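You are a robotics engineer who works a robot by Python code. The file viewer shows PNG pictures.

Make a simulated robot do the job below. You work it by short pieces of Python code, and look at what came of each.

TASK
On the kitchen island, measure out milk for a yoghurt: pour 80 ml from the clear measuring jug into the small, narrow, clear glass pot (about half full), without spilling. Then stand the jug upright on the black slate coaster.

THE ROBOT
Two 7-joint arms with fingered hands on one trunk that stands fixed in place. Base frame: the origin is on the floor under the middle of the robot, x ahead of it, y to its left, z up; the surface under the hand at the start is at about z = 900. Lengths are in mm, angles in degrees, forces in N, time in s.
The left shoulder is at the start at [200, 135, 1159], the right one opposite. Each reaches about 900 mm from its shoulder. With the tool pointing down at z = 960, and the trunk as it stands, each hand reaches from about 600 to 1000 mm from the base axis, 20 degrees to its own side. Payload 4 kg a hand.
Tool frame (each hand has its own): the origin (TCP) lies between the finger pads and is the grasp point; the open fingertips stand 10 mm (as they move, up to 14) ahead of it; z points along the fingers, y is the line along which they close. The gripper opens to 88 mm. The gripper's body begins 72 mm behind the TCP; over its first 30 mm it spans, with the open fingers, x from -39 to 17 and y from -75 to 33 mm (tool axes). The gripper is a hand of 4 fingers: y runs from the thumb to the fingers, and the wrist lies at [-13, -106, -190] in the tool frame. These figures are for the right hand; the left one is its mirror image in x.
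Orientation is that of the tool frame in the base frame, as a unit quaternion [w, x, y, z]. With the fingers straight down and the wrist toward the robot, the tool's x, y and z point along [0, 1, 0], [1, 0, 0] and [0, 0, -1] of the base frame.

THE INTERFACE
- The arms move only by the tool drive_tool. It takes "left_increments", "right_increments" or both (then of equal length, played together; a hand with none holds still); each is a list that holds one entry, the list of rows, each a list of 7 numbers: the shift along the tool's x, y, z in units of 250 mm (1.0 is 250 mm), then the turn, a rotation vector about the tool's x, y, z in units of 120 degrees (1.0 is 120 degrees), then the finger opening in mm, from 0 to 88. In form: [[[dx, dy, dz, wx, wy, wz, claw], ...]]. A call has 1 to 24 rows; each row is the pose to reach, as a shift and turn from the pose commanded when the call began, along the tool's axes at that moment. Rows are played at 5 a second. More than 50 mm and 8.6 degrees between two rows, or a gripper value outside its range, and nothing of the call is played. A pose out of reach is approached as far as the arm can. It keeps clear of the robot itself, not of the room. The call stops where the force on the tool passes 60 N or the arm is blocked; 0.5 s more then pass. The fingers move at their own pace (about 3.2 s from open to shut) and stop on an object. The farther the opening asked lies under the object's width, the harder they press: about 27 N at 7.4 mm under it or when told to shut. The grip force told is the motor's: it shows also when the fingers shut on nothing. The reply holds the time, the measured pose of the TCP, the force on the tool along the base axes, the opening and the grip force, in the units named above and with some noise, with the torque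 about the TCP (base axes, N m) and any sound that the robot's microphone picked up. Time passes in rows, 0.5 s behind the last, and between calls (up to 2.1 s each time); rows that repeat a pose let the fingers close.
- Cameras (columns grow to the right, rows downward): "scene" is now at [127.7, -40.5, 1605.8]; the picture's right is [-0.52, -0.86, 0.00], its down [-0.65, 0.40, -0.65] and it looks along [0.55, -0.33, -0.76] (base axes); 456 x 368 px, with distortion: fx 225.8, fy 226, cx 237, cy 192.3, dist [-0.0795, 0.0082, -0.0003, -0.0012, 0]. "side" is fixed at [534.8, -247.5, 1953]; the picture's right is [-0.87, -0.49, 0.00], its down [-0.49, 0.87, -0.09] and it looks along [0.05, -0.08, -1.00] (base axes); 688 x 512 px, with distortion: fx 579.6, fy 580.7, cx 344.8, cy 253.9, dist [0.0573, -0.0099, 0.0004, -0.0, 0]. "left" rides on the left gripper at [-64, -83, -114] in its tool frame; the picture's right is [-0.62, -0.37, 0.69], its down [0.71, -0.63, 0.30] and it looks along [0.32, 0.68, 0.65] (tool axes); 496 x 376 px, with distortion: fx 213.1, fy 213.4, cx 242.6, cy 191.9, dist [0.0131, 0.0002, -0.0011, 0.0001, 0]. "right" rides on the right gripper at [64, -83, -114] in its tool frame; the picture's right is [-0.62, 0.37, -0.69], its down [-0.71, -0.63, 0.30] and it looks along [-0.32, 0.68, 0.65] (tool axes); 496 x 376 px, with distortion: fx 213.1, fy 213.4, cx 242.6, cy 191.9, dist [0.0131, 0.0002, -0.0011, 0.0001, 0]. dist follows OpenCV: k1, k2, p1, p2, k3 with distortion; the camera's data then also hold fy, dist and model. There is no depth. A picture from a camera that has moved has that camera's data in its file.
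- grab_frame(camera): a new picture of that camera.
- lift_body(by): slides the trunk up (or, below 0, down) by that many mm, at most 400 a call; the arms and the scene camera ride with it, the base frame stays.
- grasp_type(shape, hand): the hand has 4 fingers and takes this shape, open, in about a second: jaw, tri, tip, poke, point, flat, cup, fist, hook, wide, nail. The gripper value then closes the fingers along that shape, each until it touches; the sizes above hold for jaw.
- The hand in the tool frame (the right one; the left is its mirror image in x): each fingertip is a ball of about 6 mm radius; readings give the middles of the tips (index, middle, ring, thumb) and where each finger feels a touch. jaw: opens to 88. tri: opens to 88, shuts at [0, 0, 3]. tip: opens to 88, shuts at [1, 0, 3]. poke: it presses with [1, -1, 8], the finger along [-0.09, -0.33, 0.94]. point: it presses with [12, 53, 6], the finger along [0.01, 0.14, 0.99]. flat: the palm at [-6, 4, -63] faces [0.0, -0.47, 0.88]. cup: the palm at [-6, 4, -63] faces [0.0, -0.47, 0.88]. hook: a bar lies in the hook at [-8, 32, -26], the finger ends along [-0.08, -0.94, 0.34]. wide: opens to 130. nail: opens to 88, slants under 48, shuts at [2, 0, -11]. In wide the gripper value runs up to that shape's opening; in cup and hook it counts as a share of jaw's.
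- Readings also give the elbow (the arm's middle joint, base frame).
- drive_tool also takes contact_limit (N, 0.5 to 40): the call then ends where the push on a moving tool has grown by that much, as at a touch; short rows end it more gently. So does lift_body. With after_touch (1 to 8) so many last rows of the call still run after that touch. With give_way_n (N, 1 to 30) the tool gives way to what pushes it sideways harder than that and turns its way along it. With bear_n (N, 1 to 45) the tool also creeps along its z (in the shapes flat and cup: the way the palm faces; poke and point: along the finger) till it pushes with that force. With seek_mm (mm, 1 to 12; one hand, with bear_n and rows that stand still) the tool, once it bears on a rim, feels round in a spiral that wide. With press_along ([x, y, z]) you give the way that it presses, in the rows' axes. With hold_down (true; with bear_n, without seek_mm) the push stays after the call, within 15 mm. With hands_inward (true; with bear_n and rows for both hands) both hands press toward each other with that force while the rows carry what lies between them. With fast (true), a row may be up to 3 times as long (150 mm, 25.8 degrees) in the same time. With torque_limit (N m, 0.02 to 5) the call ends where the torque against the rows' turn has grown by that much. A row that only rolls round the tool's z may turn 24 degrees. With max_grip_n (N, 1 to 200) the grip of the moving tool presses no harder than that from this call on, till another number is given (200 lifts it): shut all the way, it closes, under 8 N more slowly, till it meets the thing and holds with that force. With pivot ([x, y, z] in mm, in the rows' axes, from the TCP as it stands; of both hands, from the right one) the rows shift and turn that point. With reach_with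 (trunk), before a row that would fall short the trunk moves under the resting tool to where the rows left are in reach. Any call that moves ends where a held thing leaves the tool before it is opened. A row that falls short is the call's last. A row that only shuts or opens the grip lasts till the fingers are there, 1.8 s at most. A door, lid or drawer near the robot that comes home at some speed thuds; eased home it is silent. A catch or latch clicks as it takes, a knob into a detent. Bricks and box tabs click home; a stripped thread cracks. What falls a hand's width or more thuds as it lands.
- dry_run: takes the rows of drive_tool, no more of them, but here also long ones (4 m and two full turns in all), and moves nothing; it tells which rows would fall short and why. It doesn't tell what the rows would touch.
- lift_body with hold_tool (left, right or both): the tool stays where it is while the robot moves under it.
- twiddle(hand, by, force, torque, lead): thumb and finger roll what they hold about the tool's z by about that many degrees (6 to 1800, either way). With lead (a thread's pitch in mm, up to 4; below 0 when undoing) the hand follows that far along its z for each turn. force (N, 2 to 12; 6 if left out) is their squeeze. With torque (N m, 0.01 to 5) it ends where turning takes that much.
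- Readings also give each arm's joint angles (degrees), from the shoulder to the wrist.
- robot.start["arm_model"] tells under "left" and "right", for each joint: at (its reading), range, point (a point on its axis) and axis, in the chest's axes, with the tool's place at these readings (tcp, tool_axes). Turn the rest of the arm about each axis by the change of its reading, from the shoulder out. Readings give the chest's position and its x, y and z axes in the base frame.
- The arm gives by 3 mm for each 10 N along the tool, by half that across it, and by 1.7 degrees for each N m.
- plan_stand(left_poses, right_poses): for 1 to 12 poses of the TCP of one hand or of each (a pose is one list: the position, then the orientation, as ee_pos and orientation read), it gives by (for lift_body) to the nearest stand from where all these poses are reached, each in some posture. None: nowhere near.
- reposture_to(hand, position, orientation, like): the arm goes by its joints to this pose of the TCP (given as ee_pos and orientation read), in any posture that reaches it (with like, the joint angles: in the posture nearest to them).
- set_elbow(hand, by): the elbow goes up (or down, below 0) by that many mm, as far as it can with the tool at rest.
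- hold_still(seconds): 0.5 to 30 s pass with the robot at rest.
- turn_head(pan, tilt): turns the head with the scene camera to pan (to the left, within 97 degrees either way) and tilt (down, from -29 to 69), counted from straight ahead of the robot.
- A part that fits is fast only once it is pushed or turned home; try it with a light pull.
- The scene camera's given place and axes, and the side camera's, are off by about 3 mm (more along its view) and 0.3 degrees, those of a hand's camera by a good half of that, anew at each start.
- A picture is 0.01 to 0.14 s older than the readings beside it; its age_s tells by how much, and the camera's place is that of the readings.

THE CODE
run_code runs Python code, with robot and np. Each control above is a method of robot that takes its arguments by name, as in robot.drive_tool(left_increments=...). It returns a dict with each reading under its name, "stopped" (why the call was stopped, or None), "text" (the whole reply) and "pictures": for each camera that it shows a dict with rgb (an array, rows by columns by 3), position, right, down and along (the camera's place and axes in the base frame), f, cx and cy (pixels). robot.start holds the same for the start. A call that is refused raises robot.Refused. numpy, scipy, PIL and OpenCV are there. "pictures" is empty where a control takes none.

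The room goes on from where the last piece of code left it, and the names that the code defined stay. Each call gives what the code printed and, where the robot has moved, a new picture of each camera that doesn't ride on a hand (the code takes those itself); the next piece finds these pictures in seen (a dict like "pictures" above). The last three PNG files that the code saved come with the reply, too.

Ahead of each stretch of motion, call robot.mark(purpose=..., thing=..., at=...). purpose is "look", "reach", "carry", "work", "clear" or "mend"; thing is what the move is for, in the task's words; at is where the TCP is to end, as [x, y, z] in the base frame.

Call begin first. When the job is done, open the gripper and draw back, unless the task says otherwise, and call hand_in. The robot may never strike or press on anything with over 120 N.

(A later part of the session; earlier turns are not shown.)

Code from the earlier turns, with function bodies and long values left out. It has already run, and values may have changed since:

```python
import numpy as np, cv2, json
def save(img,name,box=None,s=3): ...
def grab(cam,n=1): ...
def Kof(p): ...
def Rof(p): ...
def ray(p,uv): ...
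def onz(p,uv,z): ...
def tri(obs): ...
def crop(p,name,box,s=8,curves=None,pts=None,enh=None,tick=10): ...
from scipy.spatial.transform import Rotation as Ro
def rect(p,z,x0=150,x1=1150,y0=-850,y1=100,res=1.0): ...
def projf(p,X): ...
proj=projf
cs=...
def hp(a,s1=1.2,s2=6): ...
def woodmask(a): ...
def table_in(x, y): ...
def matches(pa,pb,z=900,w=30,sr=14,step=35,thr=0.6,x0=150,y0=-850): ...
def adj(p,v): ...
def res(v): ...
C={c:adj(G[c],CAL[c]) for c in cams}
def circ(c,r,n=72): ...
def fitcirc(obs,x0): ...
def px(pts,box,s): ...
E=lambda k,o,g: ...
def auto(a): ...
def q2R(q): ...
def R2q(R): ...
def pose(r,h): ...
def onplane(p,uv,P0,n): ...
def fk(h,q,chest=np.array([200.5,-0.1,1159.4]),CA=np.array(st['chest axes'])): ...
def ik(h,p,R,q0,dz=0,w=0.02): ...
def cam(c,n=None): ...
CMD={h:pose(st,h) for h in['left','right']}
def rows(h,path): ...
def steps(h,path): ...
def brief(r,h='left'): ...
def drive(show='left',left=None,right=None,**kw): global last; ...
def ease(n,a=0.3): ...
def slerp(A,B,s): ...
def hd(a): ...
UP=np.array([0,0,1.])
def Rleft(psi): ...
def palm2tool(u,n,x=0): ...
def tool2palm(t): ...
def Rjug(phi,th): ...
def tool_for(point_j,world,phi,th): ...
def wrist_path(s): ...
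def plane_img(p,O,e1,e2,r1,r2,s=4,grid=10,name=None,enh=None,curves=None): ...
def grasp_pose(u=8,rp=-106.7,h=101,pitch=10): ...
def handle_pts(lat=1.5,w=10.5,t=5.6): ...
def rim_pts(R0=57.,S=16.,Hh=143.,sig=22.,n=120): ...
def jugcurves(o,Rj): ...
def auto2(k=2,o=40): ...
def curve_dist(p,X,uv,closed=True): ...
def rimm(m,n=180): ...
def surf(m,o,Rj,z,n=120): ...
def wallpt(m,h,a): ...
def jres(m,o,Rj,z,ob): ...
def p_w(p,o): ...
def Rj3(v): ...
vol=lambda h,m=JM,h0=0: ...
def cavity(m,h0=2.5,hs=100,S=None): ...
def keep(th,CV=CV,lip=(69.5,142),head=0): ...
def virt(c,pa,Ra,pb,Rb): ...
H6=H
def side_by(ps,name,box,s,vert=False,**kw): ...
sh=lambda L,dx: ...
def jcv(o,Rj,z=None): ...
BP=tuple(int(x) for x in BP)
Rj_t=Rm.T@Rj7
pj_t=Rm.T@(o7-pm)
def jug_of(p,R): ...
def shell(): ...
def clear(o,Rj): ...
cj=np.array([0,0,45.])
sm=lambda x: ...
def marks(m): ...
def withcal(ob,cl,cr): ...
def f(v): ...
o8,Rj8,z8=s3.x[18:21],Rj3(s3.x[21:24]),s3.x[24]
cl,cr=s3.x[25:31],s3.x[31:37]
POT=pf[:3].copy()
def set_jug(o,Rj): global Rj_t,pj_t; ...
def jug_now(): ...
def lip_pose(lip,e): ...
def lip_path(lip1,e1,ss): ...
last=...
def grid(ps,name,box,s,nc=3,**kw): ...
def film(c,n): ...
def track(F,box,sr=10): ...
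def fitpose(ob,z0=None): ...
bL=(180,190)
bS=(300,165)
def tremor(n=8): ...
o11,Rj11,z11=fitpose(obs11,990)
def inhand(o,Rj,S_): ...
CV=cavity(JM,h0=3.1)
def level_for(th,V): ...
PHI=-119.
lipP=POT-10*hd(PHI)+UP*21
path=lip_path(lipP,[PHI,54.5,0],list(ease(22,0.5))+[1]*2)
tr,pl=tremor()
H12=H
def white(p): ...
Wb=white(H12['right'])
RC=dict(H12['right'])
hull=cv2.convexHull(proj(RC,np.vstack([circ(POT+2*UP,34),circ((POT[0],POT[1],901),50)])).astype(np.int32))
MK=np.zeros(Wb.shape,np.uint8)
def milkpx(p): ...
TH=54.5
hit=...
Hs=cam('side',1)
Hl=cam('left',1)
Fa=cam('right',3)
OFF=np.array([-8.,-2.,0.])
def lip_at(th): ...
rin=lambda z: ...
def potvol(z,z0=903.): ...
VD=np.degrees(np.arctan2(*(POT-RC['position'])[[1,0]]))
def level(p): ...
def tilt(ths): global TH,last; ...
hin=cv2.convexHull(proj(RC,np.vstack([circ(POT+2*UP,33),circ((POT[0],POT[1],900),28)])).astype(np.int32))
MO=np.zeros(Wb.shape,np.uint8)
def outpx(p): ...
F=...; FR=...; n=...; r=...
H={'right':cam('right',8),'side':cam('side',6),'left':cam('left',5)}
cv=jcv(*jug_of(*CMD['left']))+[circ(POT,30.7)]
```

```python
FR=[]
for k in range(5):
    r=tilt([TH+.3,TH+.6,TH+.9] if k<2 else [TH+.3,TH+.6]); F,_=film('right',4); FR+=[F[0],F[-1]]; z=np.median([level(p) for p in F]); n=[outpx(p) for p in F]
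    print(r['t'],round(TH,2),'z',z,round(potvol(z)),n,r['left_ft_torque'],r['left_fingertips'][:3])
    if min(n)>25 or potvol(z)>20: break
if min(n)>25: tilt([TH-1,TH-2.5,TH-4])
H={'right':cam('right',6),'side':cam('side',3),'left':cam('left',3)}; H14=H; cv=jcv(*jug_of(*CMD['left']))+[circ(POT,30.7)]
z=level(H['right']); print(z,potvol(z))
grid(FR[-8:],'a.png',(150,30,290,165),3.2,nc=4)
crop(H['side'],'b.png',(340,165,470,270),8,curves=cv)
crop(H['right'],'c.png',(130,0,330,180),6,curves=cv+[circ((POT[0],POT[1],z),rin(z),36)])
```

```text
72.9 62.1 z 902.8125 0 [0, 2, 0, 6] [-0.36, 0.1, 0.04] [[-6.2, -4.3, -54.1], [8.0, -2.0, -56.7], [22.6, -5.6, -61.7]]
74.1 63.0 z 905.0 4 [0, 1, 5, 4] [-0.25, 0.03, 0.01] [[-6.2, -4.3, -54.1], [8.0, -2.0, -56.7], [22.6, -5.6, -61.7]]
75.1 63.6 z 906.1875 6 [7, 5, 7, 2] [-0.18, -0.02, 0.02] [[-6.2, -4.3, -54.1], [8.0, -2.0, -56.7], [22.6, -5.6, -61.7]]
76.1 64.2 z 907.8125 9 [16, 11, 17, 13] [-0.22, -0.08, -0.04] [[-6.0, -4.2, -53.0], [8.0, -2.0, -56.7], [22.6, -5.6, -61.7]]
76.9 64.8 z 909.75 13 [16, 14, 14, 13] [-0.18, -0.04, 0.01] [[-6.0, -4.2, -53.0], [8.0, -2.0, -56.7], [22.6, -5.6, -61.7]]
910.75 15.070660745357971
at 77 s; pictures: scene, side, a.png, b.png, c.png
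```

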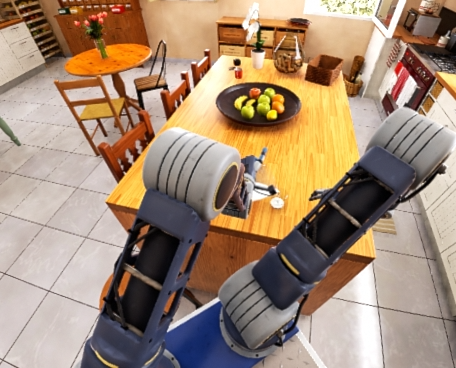

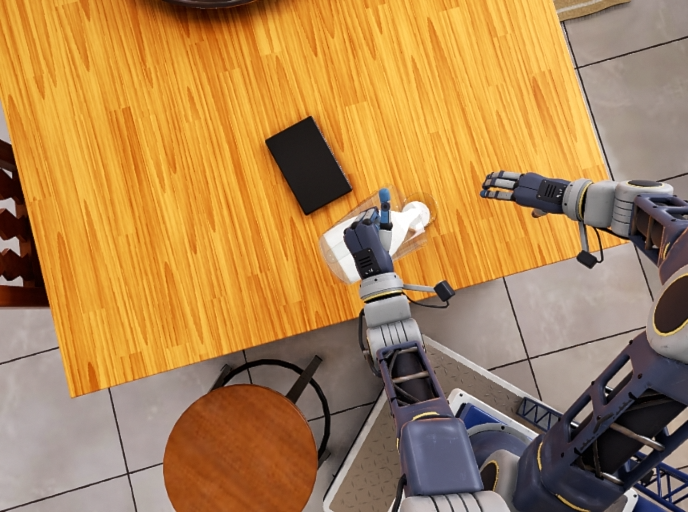

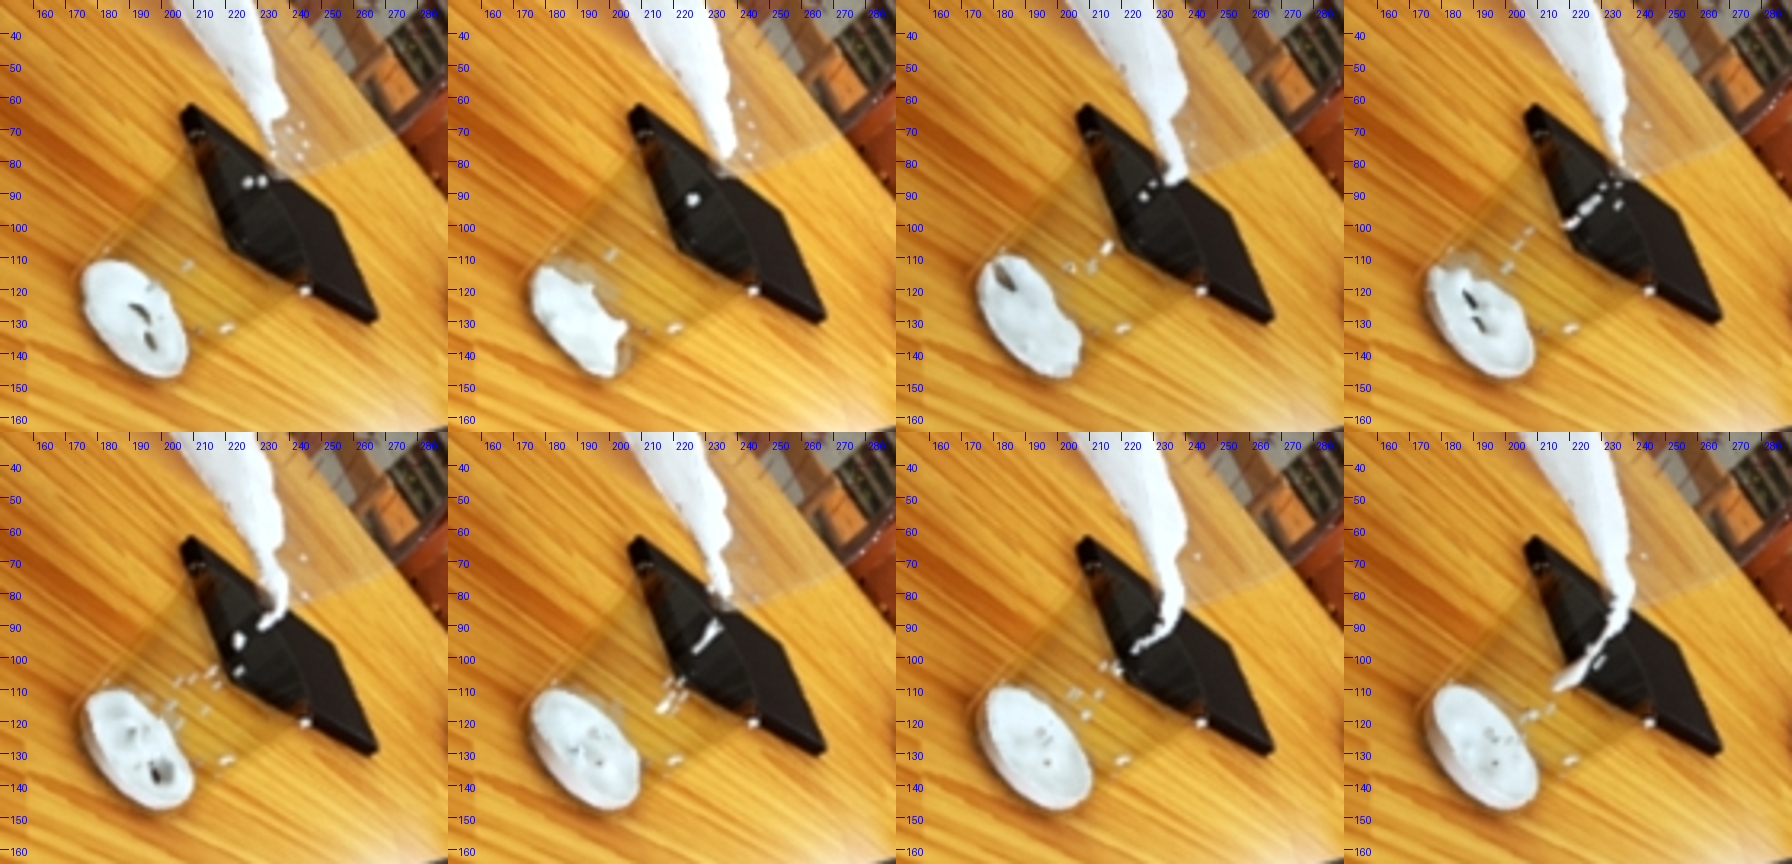

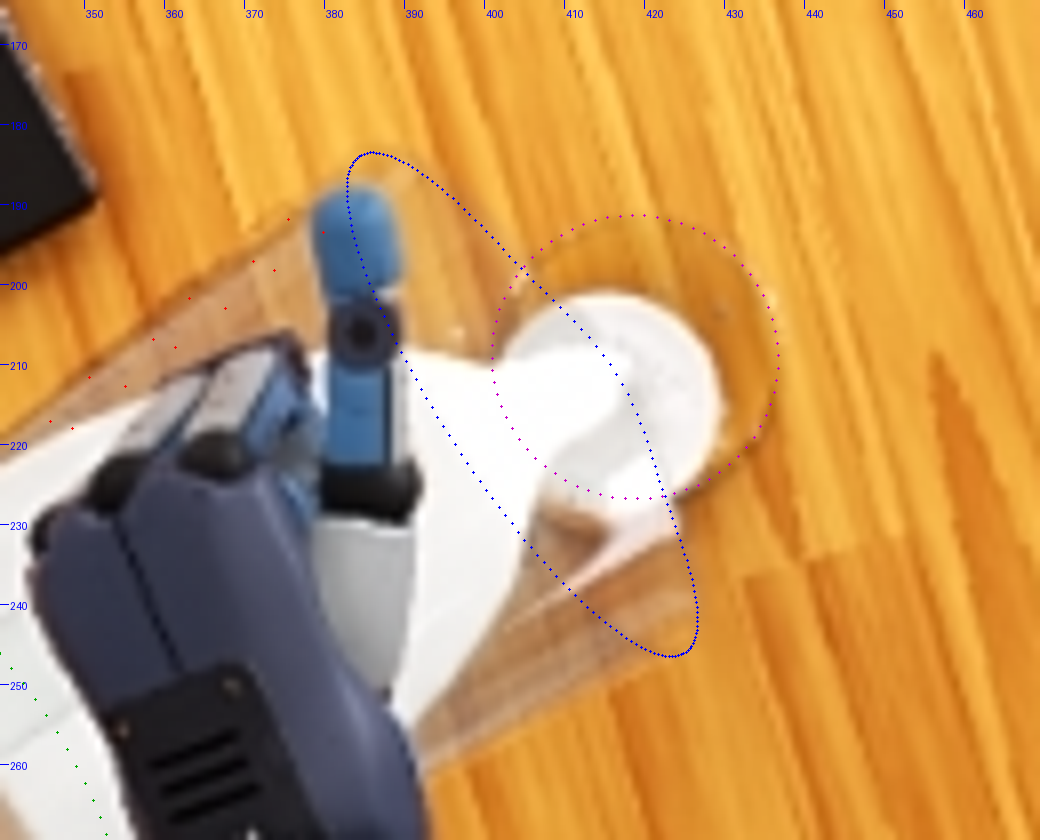

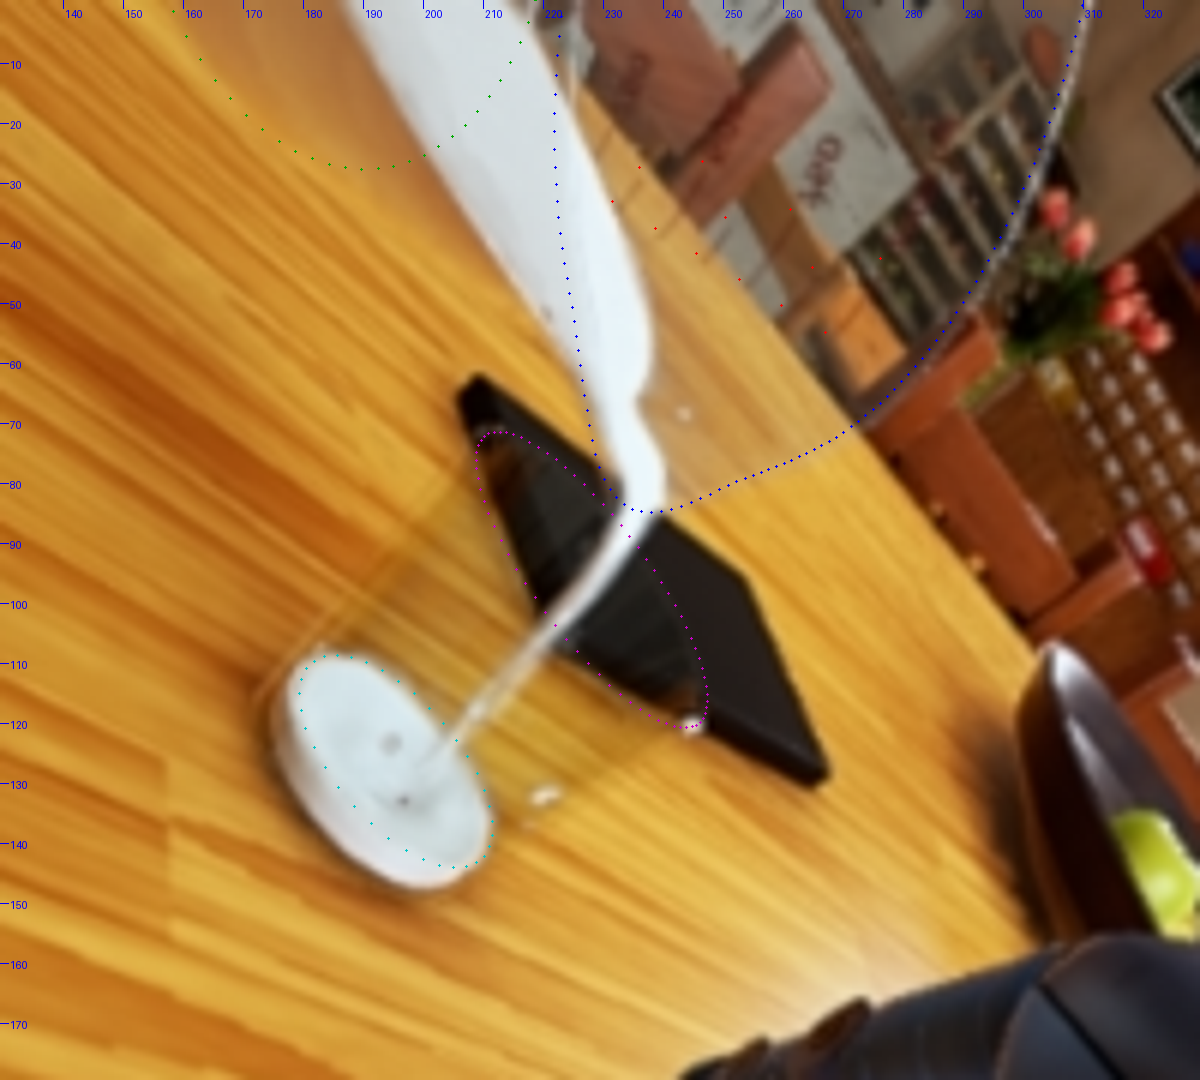

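```python
rin=lambda z:25.3+(z-903)*(29.6-25.3)/65.3
FR=[];HIST=[]
for k in range(4):
    r=tilt([TH+.12,TH+.24,TH+.35]); F,_=film('right',4); FR+=[F[-1]]; z=np.median([level(p) for p in F]); n=[outpx(p) for p in F]; HIST.append((r['t'],TH,z))
    print(r['t'],round(TH,2),'z',z,round(potvol(z),1),n,r['left_ft_torque'],r['left_fingertips'][:3])
    if potvol(z)>38: break
H={'right':cam('right',6),'side':cam('side',2),'left':cam('left',2)}; H15=H; cv=jcv(*jug_of(*CMD['left']))+[circ(POT,30.7)]
z=level(H['right']); print(z,potvol(z))
O=np.r_[POT[:2],901.5]
plane_img(H['right'],O,hd(VD-90),UP,(-45,45),(-25,100),9,name='a.png')
crop(H['side'],'b.png',(385,180,450,245),14,curves=[circ(POT,30.7),circ((POT[0],POT[1],z),rin(z),36)])
crop(H['right'],'c.png',(160,55,270,160),10,curves=cv[:1]+[circ(POT,30.7),circ((POT[0],POT[1],z),rin(z),48),circ((POT[0],POT[1],903),rin(903),48)])
```

```text
80.2 65.15 z 917.125 29.5 [1, 4, 2, 2] [-0.18, -0.06, 0.03] [[-6.0, -4.2, -53.0], [8.0, -2.0, -56.7], [22.6, -5.6, -61.7]]
81.1 65.5 z 919.25 34.1 [4, 3, 3, 3] [-0.19, 0.0, 0.02] [[-6.1, -3.7, -53.7], [8.0, -2.0, -56.7], [22.6, -5.6, -61.7]]
82.3 65.85 z 920.875 37.6 [3, 4, 2, 2] [-0.2, -0.02, 0.03] [[-6.1, -3.7, -53.7], [8.0, -2.0, -56.7], [22.6, -5.6, -61.7]]
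83.2 66.2 z 922.5 41.2 [5, 5, 5, 3] [-0.22, 0.0, 0.03] [[-6.1, -3.7, -53.7], [8.0, -2.0, -56.7], [22.6, -5.6, -61.7]]
923.25 42.90470001377509
at 84 s; pictures: scene, side, a.png, b.png, c.png
```

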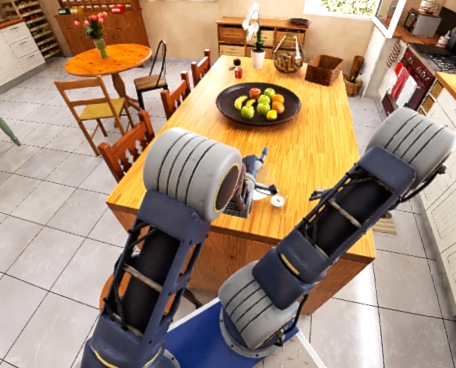

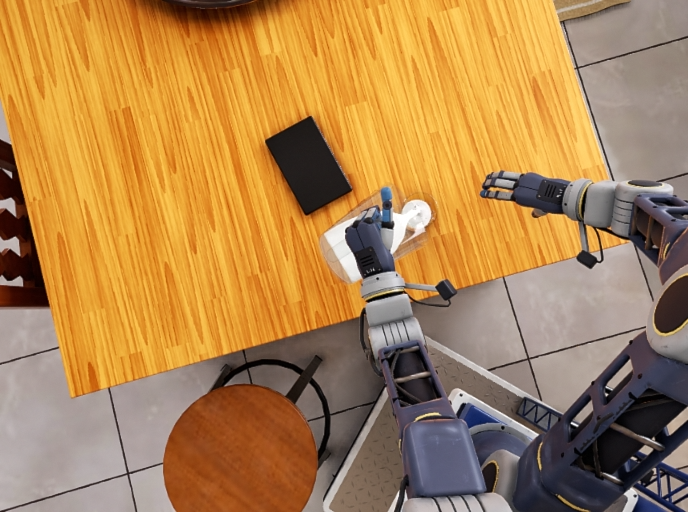

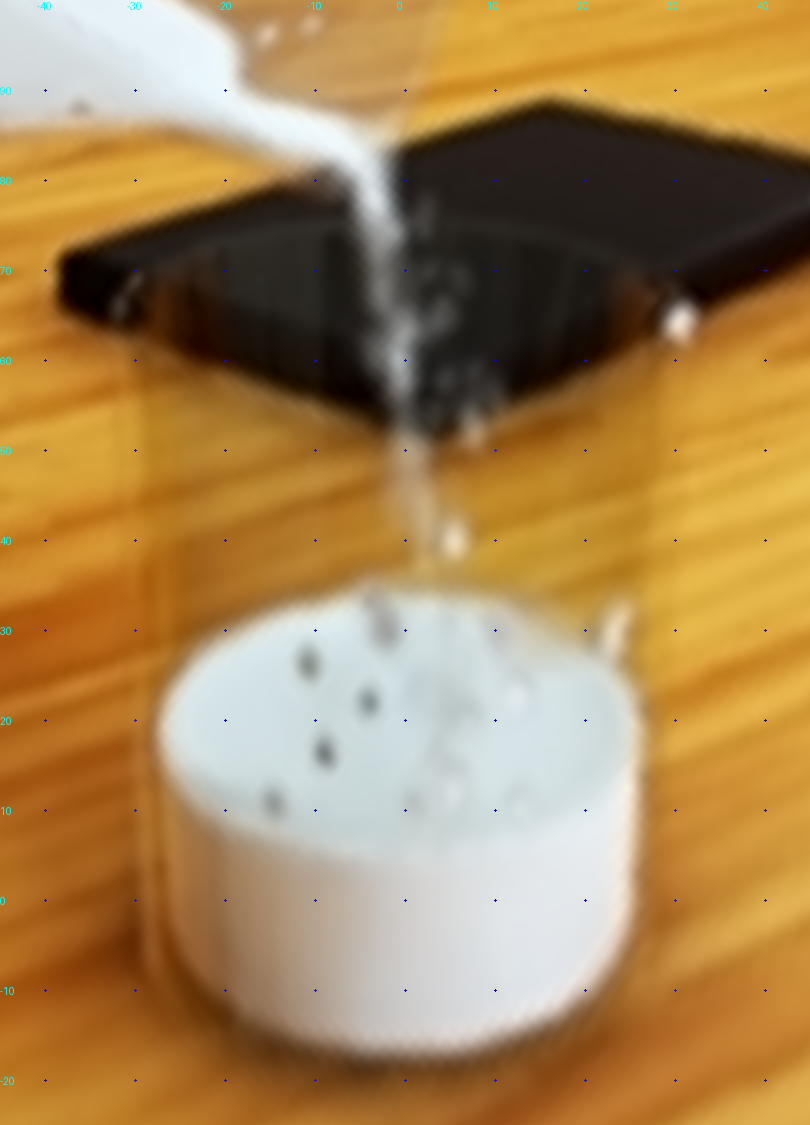

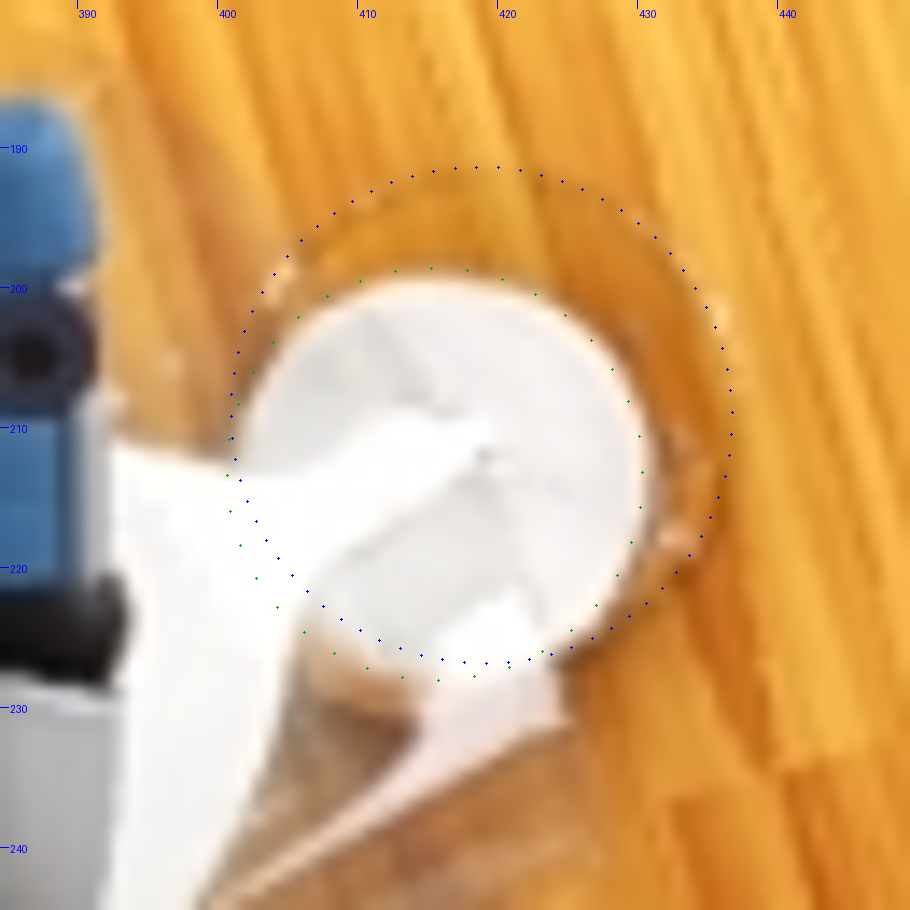

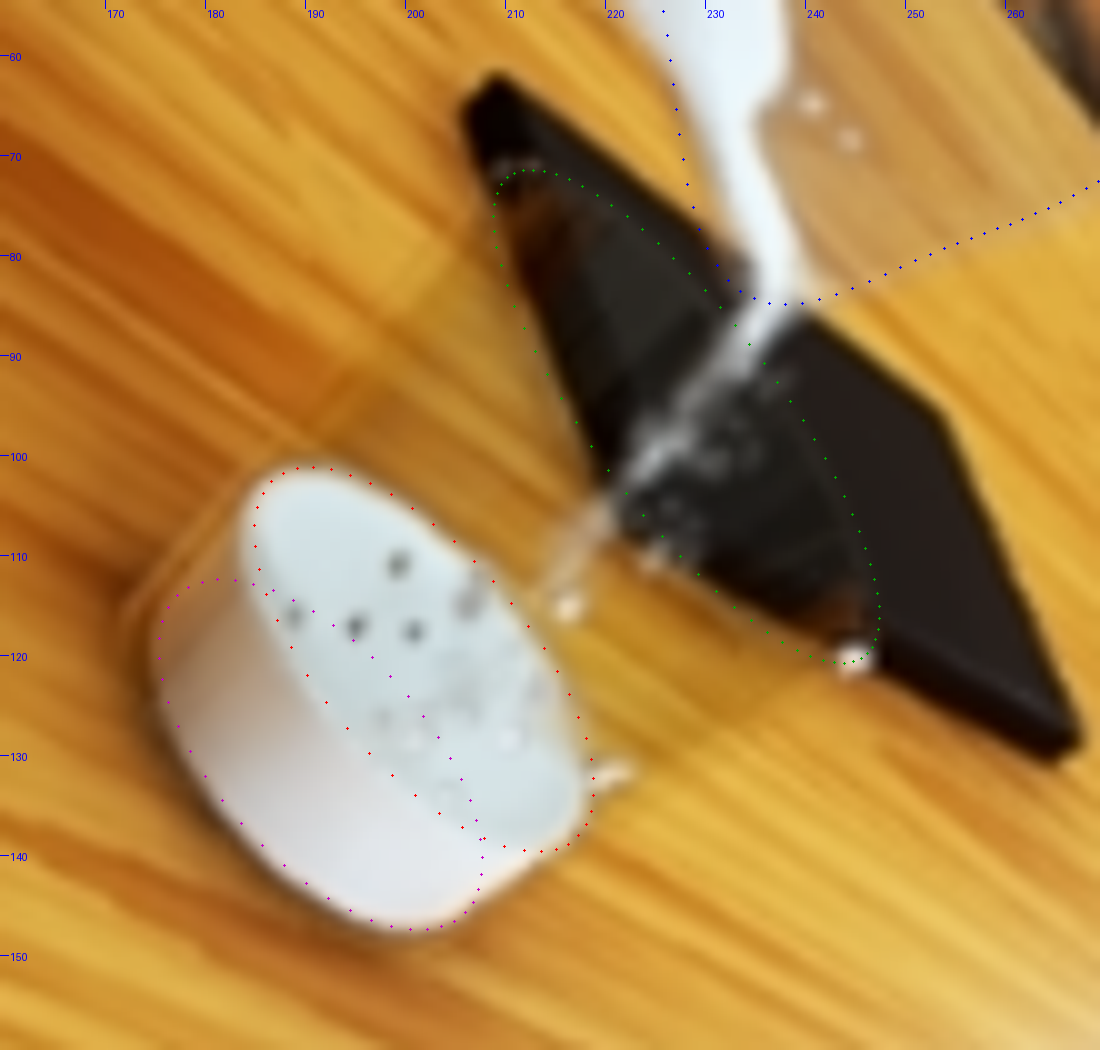

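```python
FR=[]
def est(n=4):
    F,_=film('right',n); FR.append(F[-1]); return potvol(np.median([level(p) for p in F])),min(outpx(p) for p in F)
v,n=est()
for k in range(16):
    if v>73 or n>40 or TH>71: break
    r=tilt([TH+.12,TH+.24,TH+.35]); v,n=est()
    print(r['t'],round(TH,2),round(v,1),n,r['left_ft_torque'],r['left_fingertips'][:3])
k=0
while v<79 and n<=40 and k<45:
    v,n=est(5); k+=1; print(round(v,1),end=' ')
    if k%15==0 and v<77 and TH<71.5: tilt([TH+.25])
t0=TH; ths=[t0-1.5,t0-3.8]+[t0-3.8-(t0-3.8-38)*s for s in np.sin(np.linspace(0,np.pi/2,17)[1:])]
r=tilt(ths+[38]*5); S16=r; print(); brief(r)
H={'right':cam('right',16),'side':cam('side',3),'left':cam('left',12),'scene':cam('scene',3)}; H16=H; cv=jcv(*jug_of(*CMD['left']))+[circ(POT,30.7)]
z=level(H['right']); print(z,potvol(z))
crop(H['left'],'a.png',(180,190,496,376),4,curves=cv)
crop(H['side'],'b.png',(300,165,470,280),7,curves=cv+[circ((POT[0],POT[1],z),rin(z),36)])
crop(H['right'],'c.png',(130,0,330,180),6.5,curves=cv+[circ((POT[0],POT[1],z),rin(z),48),circ((POT[0],POT[1],903),rin(903),48)])
```

```text
87.0 66.55 52.0 2 [-0.19, -0.04, 0.01] [[-6.1, -3.7, -53.7], [8.0, -2.0, -56.7], [22.6, -5.6, -61.7]]
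88.1 66.9 56.9 1 [-0.21, -0.03, -0.01] [[-6.1, -3.7, -53.7], [8.0, -2.0, -56.7], [22.6, -5.6, -61.7]]
89.0 67.25 59.4 2 [-0.19, -0.04, -0.04] [[-6.1, -3.7, -53.7], [8.0, -2.0, -56.7], [22.6, -5.6, -61.7]]
90.0 67.6 63.3 1 [-0.17, 0.01, 0.0] [[-6.1, -3.7, -53.7], [8.0, -2.0, -56.7], [22.6, -5.6, -61.7]]
90.9 67.95 65.7 6 [-0.18, -0.05, -0.01] [[-6.1, -3.7, -53.7], [8.0, -2.0, -56.7], [22.6, -5.6, -61.7]]
91.9 68.3 70.7 2 [-0.18, -0.03, 0.02] [[-6.1, -3.7, -53.7], [8.0, -2.0, -56.7], [22.6, -5.6, -61.7]]
92.8 68.65 77.1 11 [-0.17, -0.03, 0.02] [[-6.1, -3.7, -53.7], [8.0, -2.0, -56.7], [22.6, -5.6, -61.7]]
77.0 78.2 79.4 
t: 98.4
left_ee_pos: [585.8, -375.9, 1088.7]
left_orientation: [0.536, 0.639, 0.477, -0.278]
left_ft_force: [-0.1, -0.6, -4.3]
left_mean force: [-0.03, -0.15, -3.08]
left_ft_torque: [-0.09, -0.05, 0.02]
left_finger_gap: 0.0
left_finger_force: 27.4
left_shape: hook
left_fingertips: [[-5.9, -4.3, -53.2], [8.0, -2.0, -56.7], [22.6, -5.6, -61.7], [-45.0, 38.3, -35.1]]
left_touch: [[-7.1, -0.6, -54.4], [7.9, 0.4, -59.0], [22.5, -2.5, -64.0], [-16.7, -2.5, -59.7]]
left_joint angles: [-50.9, 46.7, 0.5, 115.3, 3.4, -74.2, 58.7]
left_elbow: [379.7, -89.3, 1378.6]
left joints allow a turn about the tool's z of: [160.0, -350.0]
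chest position: [201.9, -0.1, 1158.2]
940.375 82.70572718368827
at 98 s; pictures: scene, side, a.png, b.png, c.png
```

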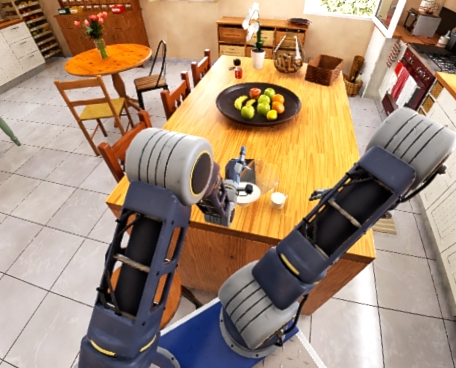

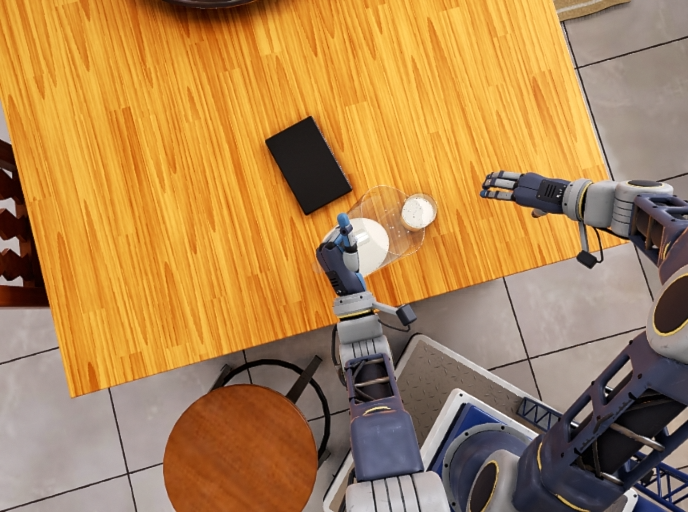

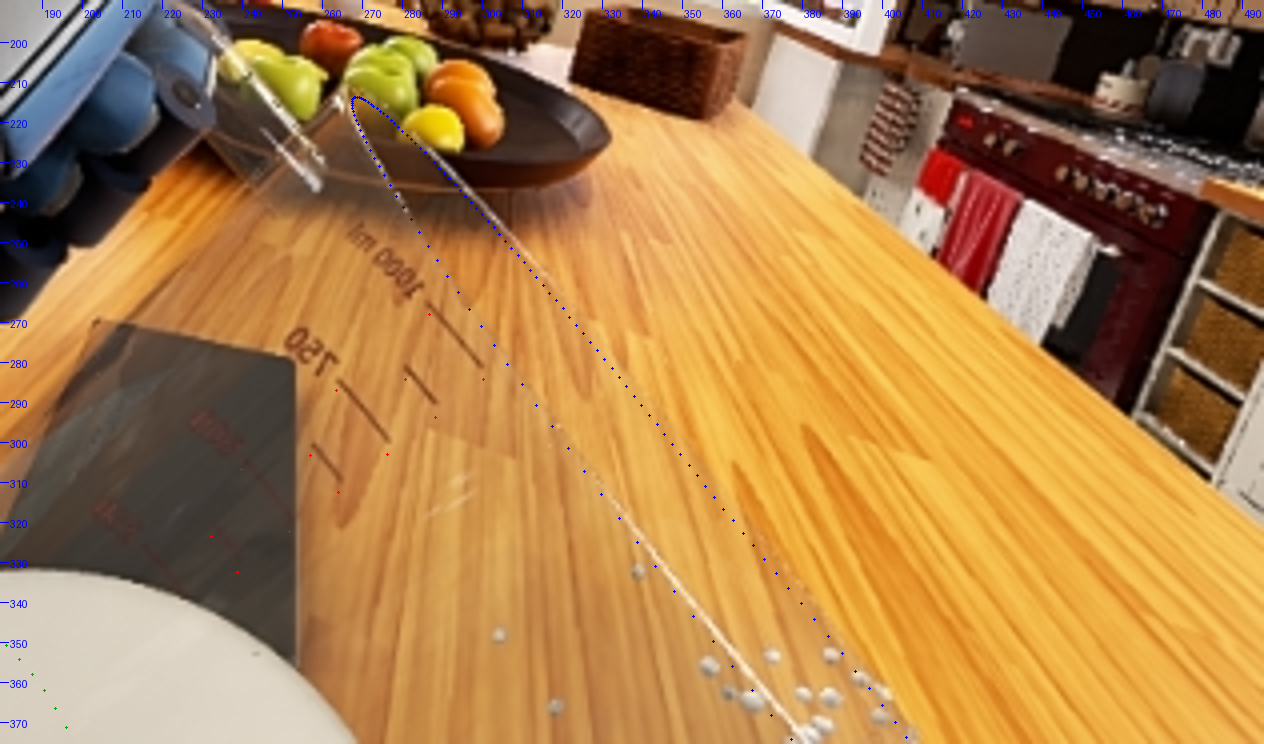

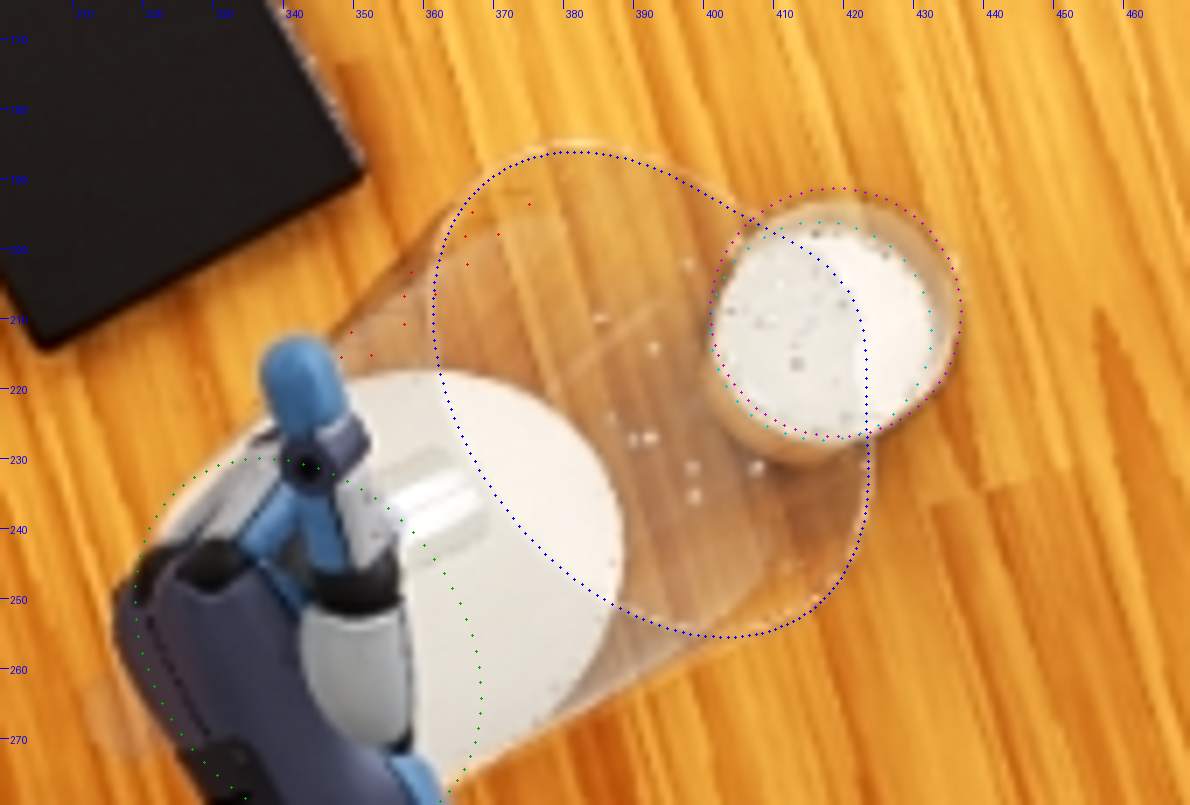

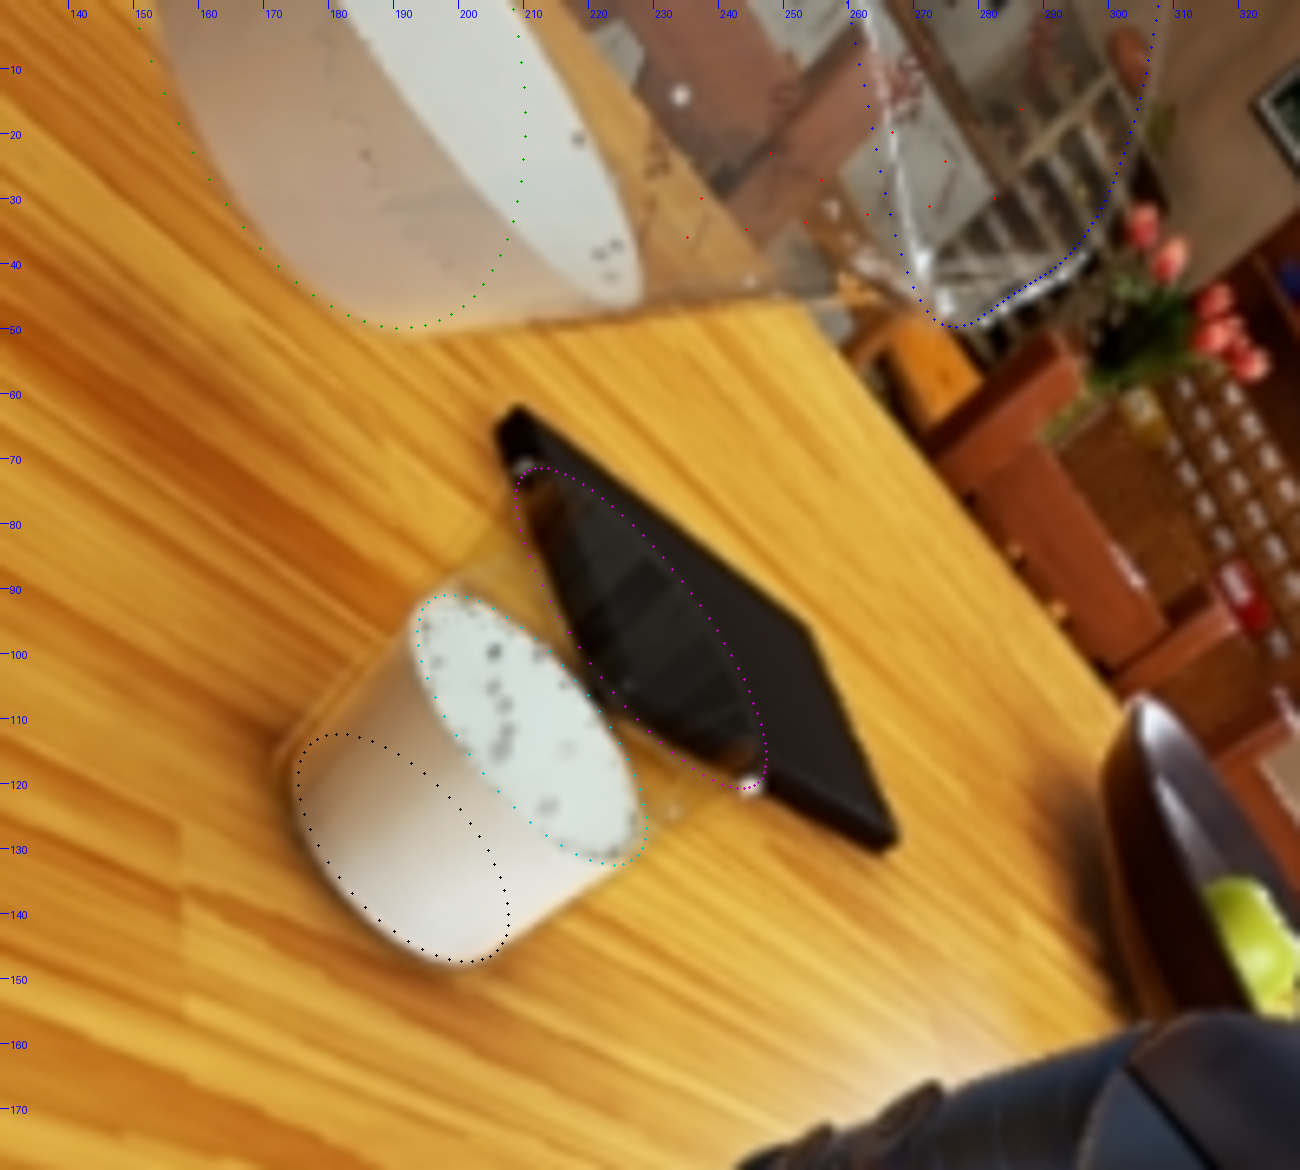

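```python
obs16=dict(rim=[(H16['left'],px([(345,102),(375,158),(405,208),(620,525),(700,618),(790,720),(440,160),(500,225),(545,275),(700,468),(820,620)],bL,4)),
(H16['side'],px([(580,143),(500,168),(445,235),(432,300),(680,170),(750,210),(860,300),(868,450),(860,540),(820,600),(740,632),(650,615),(530,520),(465,420)],bS,7)),
(H16['right'],px([(873,40),(893,140),(920,255),(960,322),(1010,305),(1050,287),(1085,255),(1140,130),(1165,20)],(130,0),6.5))],
milk=[(H16['left'],px([(20,569),(130,581),(230,622),(300,677),(352,738)],bL,4)),(H16['side'],px([(420,369),(520,388),(595,445),(624,540),(605,635),(550,715),(350,377)],bS,7)),(H16['right'],px([(337,5),(440,150),(550,270),(620,306),(643,275),(605,170),(510,10)],(130,0),6.5))],
bot=[(H16['right'],px([(160,10),(183,120),(240,235),(320,312),(400,338)],(130,0),6.5))],
marks=[(H16['left'],{k:px(v,bL,4) for k,v in {'999l':(427,302),'999e':(484,368),'875s':(404,365),'875e':(438,405),'750l':(338,379),'750e':(391,444),'625s':(311,443),'625e':(343,482)}.items()})])
o16,Rj16,z16=fitpose(obs16,980)
def jugvol(o,Rj,z):
    c=Rj[2,2]; s_=np.sqrt(1-c*c); return CV[2][CV[1]*c-CV[0]*s_<z-o[2]].sum()
print('jug ml before',jugvol(o8,Rj8,z8),jugvol(o11,Rj11,z11),'after',jugvol(o16,Rj16,z16))
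r=robot.hold_still(seconds=5); last=r; print(r['left_mean force'])
p=cam('right',16); z=level(p); print('pot',z,potvol(z))
R6=adj(H6['right'],cr)
top_r=px([(935,400),(1055,680),(668,485),(533,93)],BP,9)
top_s=px([(77,203),(303,78),(510,443),(280,570)],(250,100),5)
CO=np.array([tri([(C['side'],top_s[i]),(R6,top_r[i]),(adj(C['right'],cr),cs['right'][i])])[0] for i in range(4)]); print(CO.round(1),CO.mean(0).round(1),np.linalg.norm(CO-np.roll(CO,1,0),axis=1).round(1))
crop(p,'a.png',(160,50,280,160),10,curves=[np.vstack([np.linspace(CO[i],CO[(i+1)%4],15) for i in range(4)]),circ((POT[0],POT[1],z),rin(z),48)])
```

```text
euler [-116.72   36.85    1.68] lip-POT along,left,up [-6.6  1.4 63.8] level-lip -53.2 res 0.74
 bar in palm (x,u,n): [[-2.8, 0.6, 3.6], [26.5, -4.2, -0.7], [51.0, -8.3, -4.3], [-13.5, -0.9, 30.2]]
jug ml before 240.58041125874226 245.3988063037449 after 169.45912303320836
[0.02, 0.05, -3.24]
pot 940.375 82.70572718368827
[[ 809.8 -441.3  913. ]
 [ 759.8 -521.4  912.4]
 [ 627.5 -442.2  908.2]
 [ 677.3 -360.2  912.1]] [ 718.6 -441.3  911.4] [155.4  94.4 154.3  96. ]
at 103 s; pictures: scene, side, a.png
```

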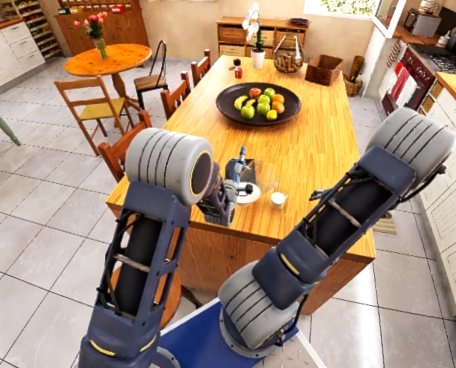

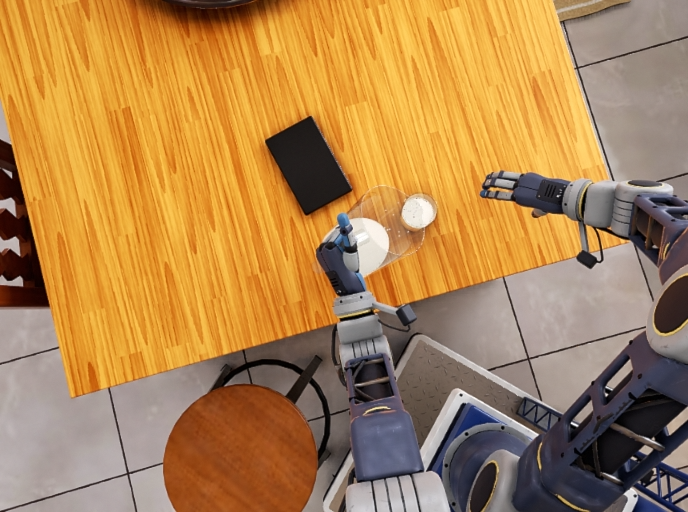

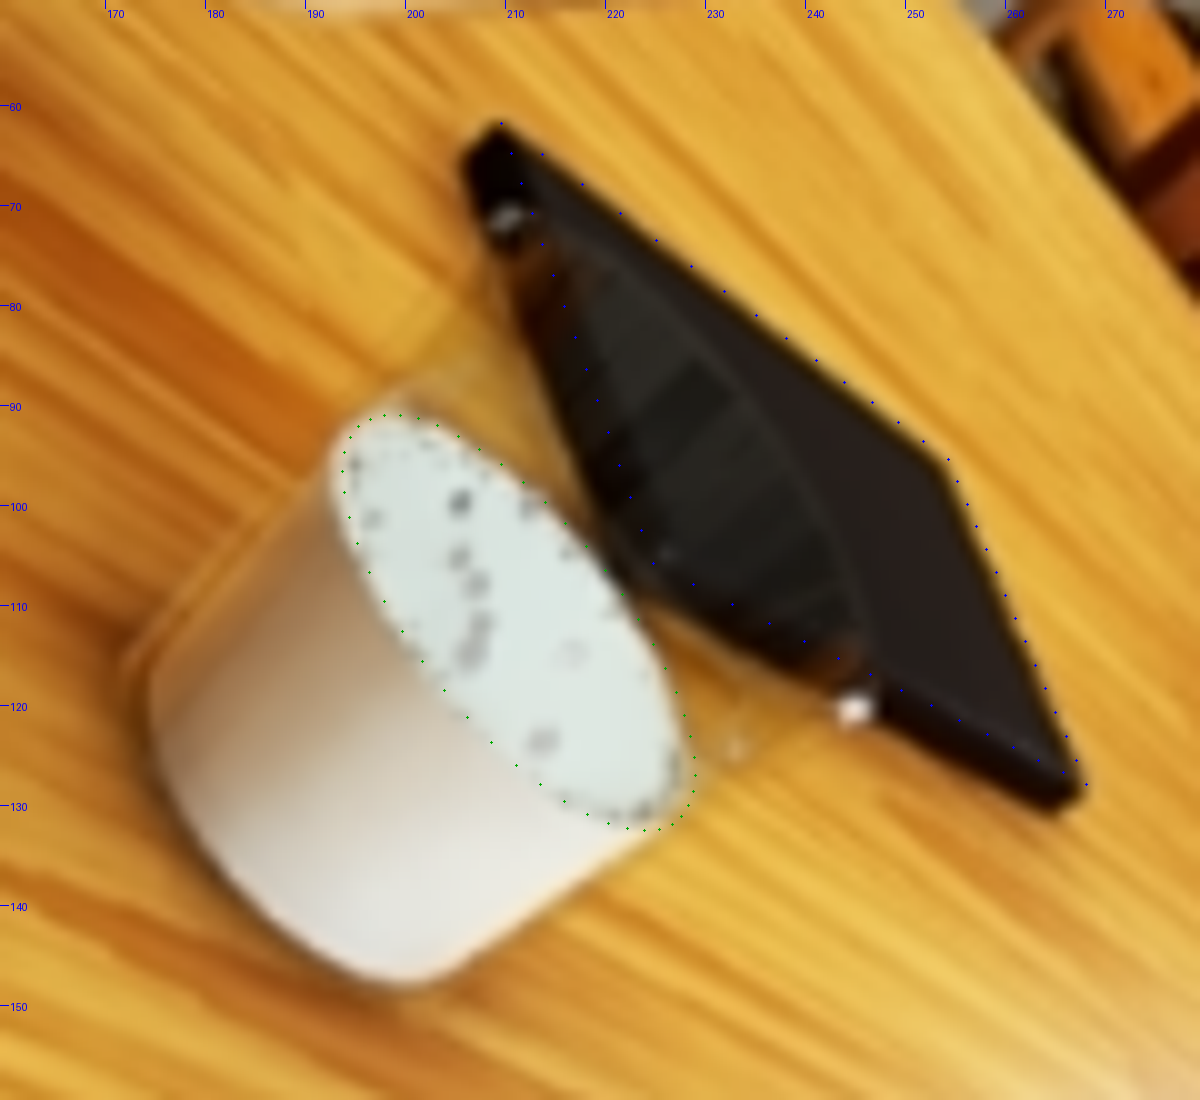

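```python
set_jug(o16,Rj16); CC=np.array([718.6,-441.3,910.5])
oc,Rjc=jug_of(*CMD['left']); e0=Ro.from_matrix(Rjc).as_euler('ZYX',degrees=True); e1=np.array([-100,0,0.])
a=oc+Rjc@cj; d=CC+14*UP+cj; b=a+(d-a)*0.3+UP*14; c=d+UP*30-(d-a)*np.array([.12,.12,0])
path=[]; qq=np.array(last['left_joint angles']); N=20
for i,s_ in enumerate(ease(N,0.45)):
    P=(1-s_)**3*a+3*s_*(1-s_)**2*b+3*s_*s_*(1-s_)*c+s_**3*d; t=sm((i+1)/N/.85)
    Rj=Rj3([e0[0]+(e1[0]-e0[0])*s_,e0[1]*(1-t),e0[2]*(1-s_)]); o=P-Rj@cj; R=Rj@Rj_t.T; path.append((o-R@pj_t,R,0))
    if i%3==1: qq,e,pts=ik('left',*path[-1][:2],qq,w=.1); print(P.round(),clear(o,Rj),qq.round(),pts[5].round())
print(steps('left',path)); dr=robot.dry_run(left_increments=rows('left',path))['text']; assert 'every row' in dr and pts[5][2]>975
robot.mark(purpose="carry",thing="clear measuring jug, onto the black slate coaster",at=[float(x) for x in path[-1][0]-14*UP])
r=drive(left=path); S17=r
H={'right':cam('right',12),'side':cam('side',3),'left':cam('left',12)}; H17=H
COL=np.vstack([np.linspace(CO[i],CO[(i+1)%4],15) for i in range(4)])
cv=jcv(*jug_of(*CMD['left']))+[COL]
crop(H['left'],'a.png',(110,190,420,376),4,curves=cv)
crop(H['side'],'b.png',(245,100,385,240),7,curves=cv)
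crop(H['right'],'c.png',(190,10,330,140),8,curves=cv)
```

```text
[ 565. -352.  996.] (np.float64(33.7), np.float64(29.0)) [-50.  48.   1. 114.   3. -74.  60.] [ 469. -195. 1084.]
[ 582. -361.  998.] (np.float64(39.4), np.float64(32.6)) [-48.  50.   2. 111.   4. -75.  64.] [ 484. -200. 1075.]
[ 620. -384.  998.] (np.float64(55.8), np.float64(37.5)) [-45.  55.   4. 102.   6. -75.  70.] [ 517. -219. 1058.]
[ 666. -411.  994.] (np.float64(85.8), np.float64(39.1)) [-42.  62.   7.  90.  10. -73.  74.] [ 553. -246. 1035.]
[ 702. -431.  983.] (np.float64(114.7), np.float64(34.3)) [-41.  69.   9.  78.  13. -72.  77.] [ 579. -271. 1009.]
[ 716. -440.  973.] (np.float64(127.4), np.float64(26.1)) [-41.  73.  10.  72.  16. -71.  77.] [ 587. -283.  992.]
[ 719. -441.  970.] (np.float64(129.4), np.float64(23.0)) [-42.  74.  10.  71.  16. -71.  76.] [ 588. -286.  989.]
(np.float64(17.9), np.float64(3.55))
left err [-0.1  0.3  0.8] [-0.12  0.19 -0.07] stopped None
t: 107.6
left_ee_pos: [760.9, -402.2, 1051.5]
left_orientation: [0.675, 0.342, 0.517, -0.399]
left_ft_force: [-0.1, 0.1, -3.4]
left_ft_torque: [0.12, -0.12, -0.01]
left_finger_gap: 0.0
left_finger_force: 27.4
left_shape: hook
left_fingertips: [[-5.9, -4.3, -53.2], [8.0, -2.0, -56.7], [22.6, -5.6, -61.7], [-45.0, 38.3, -35.1]]
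left_touch: [[-7.3, -2.2, -54.3], [7.9, -0.4, -58.8], [23.0, -3.4, -64.5], [-16.8, -3.3, -59.3]]
left_joint angles: [-41.5, 73.0, 10.4, 72.1, 16.4, -71.5, 76.4]
left_elbow: [461.1, -108.0, 1229.0]
left joints allow a turn about the tool's z of: [90.0, -200.0]
chest position: [201.1, -1.0, 1157.4]
at 108 s; pictures: scene, side, a.png, b.png, c.png
```

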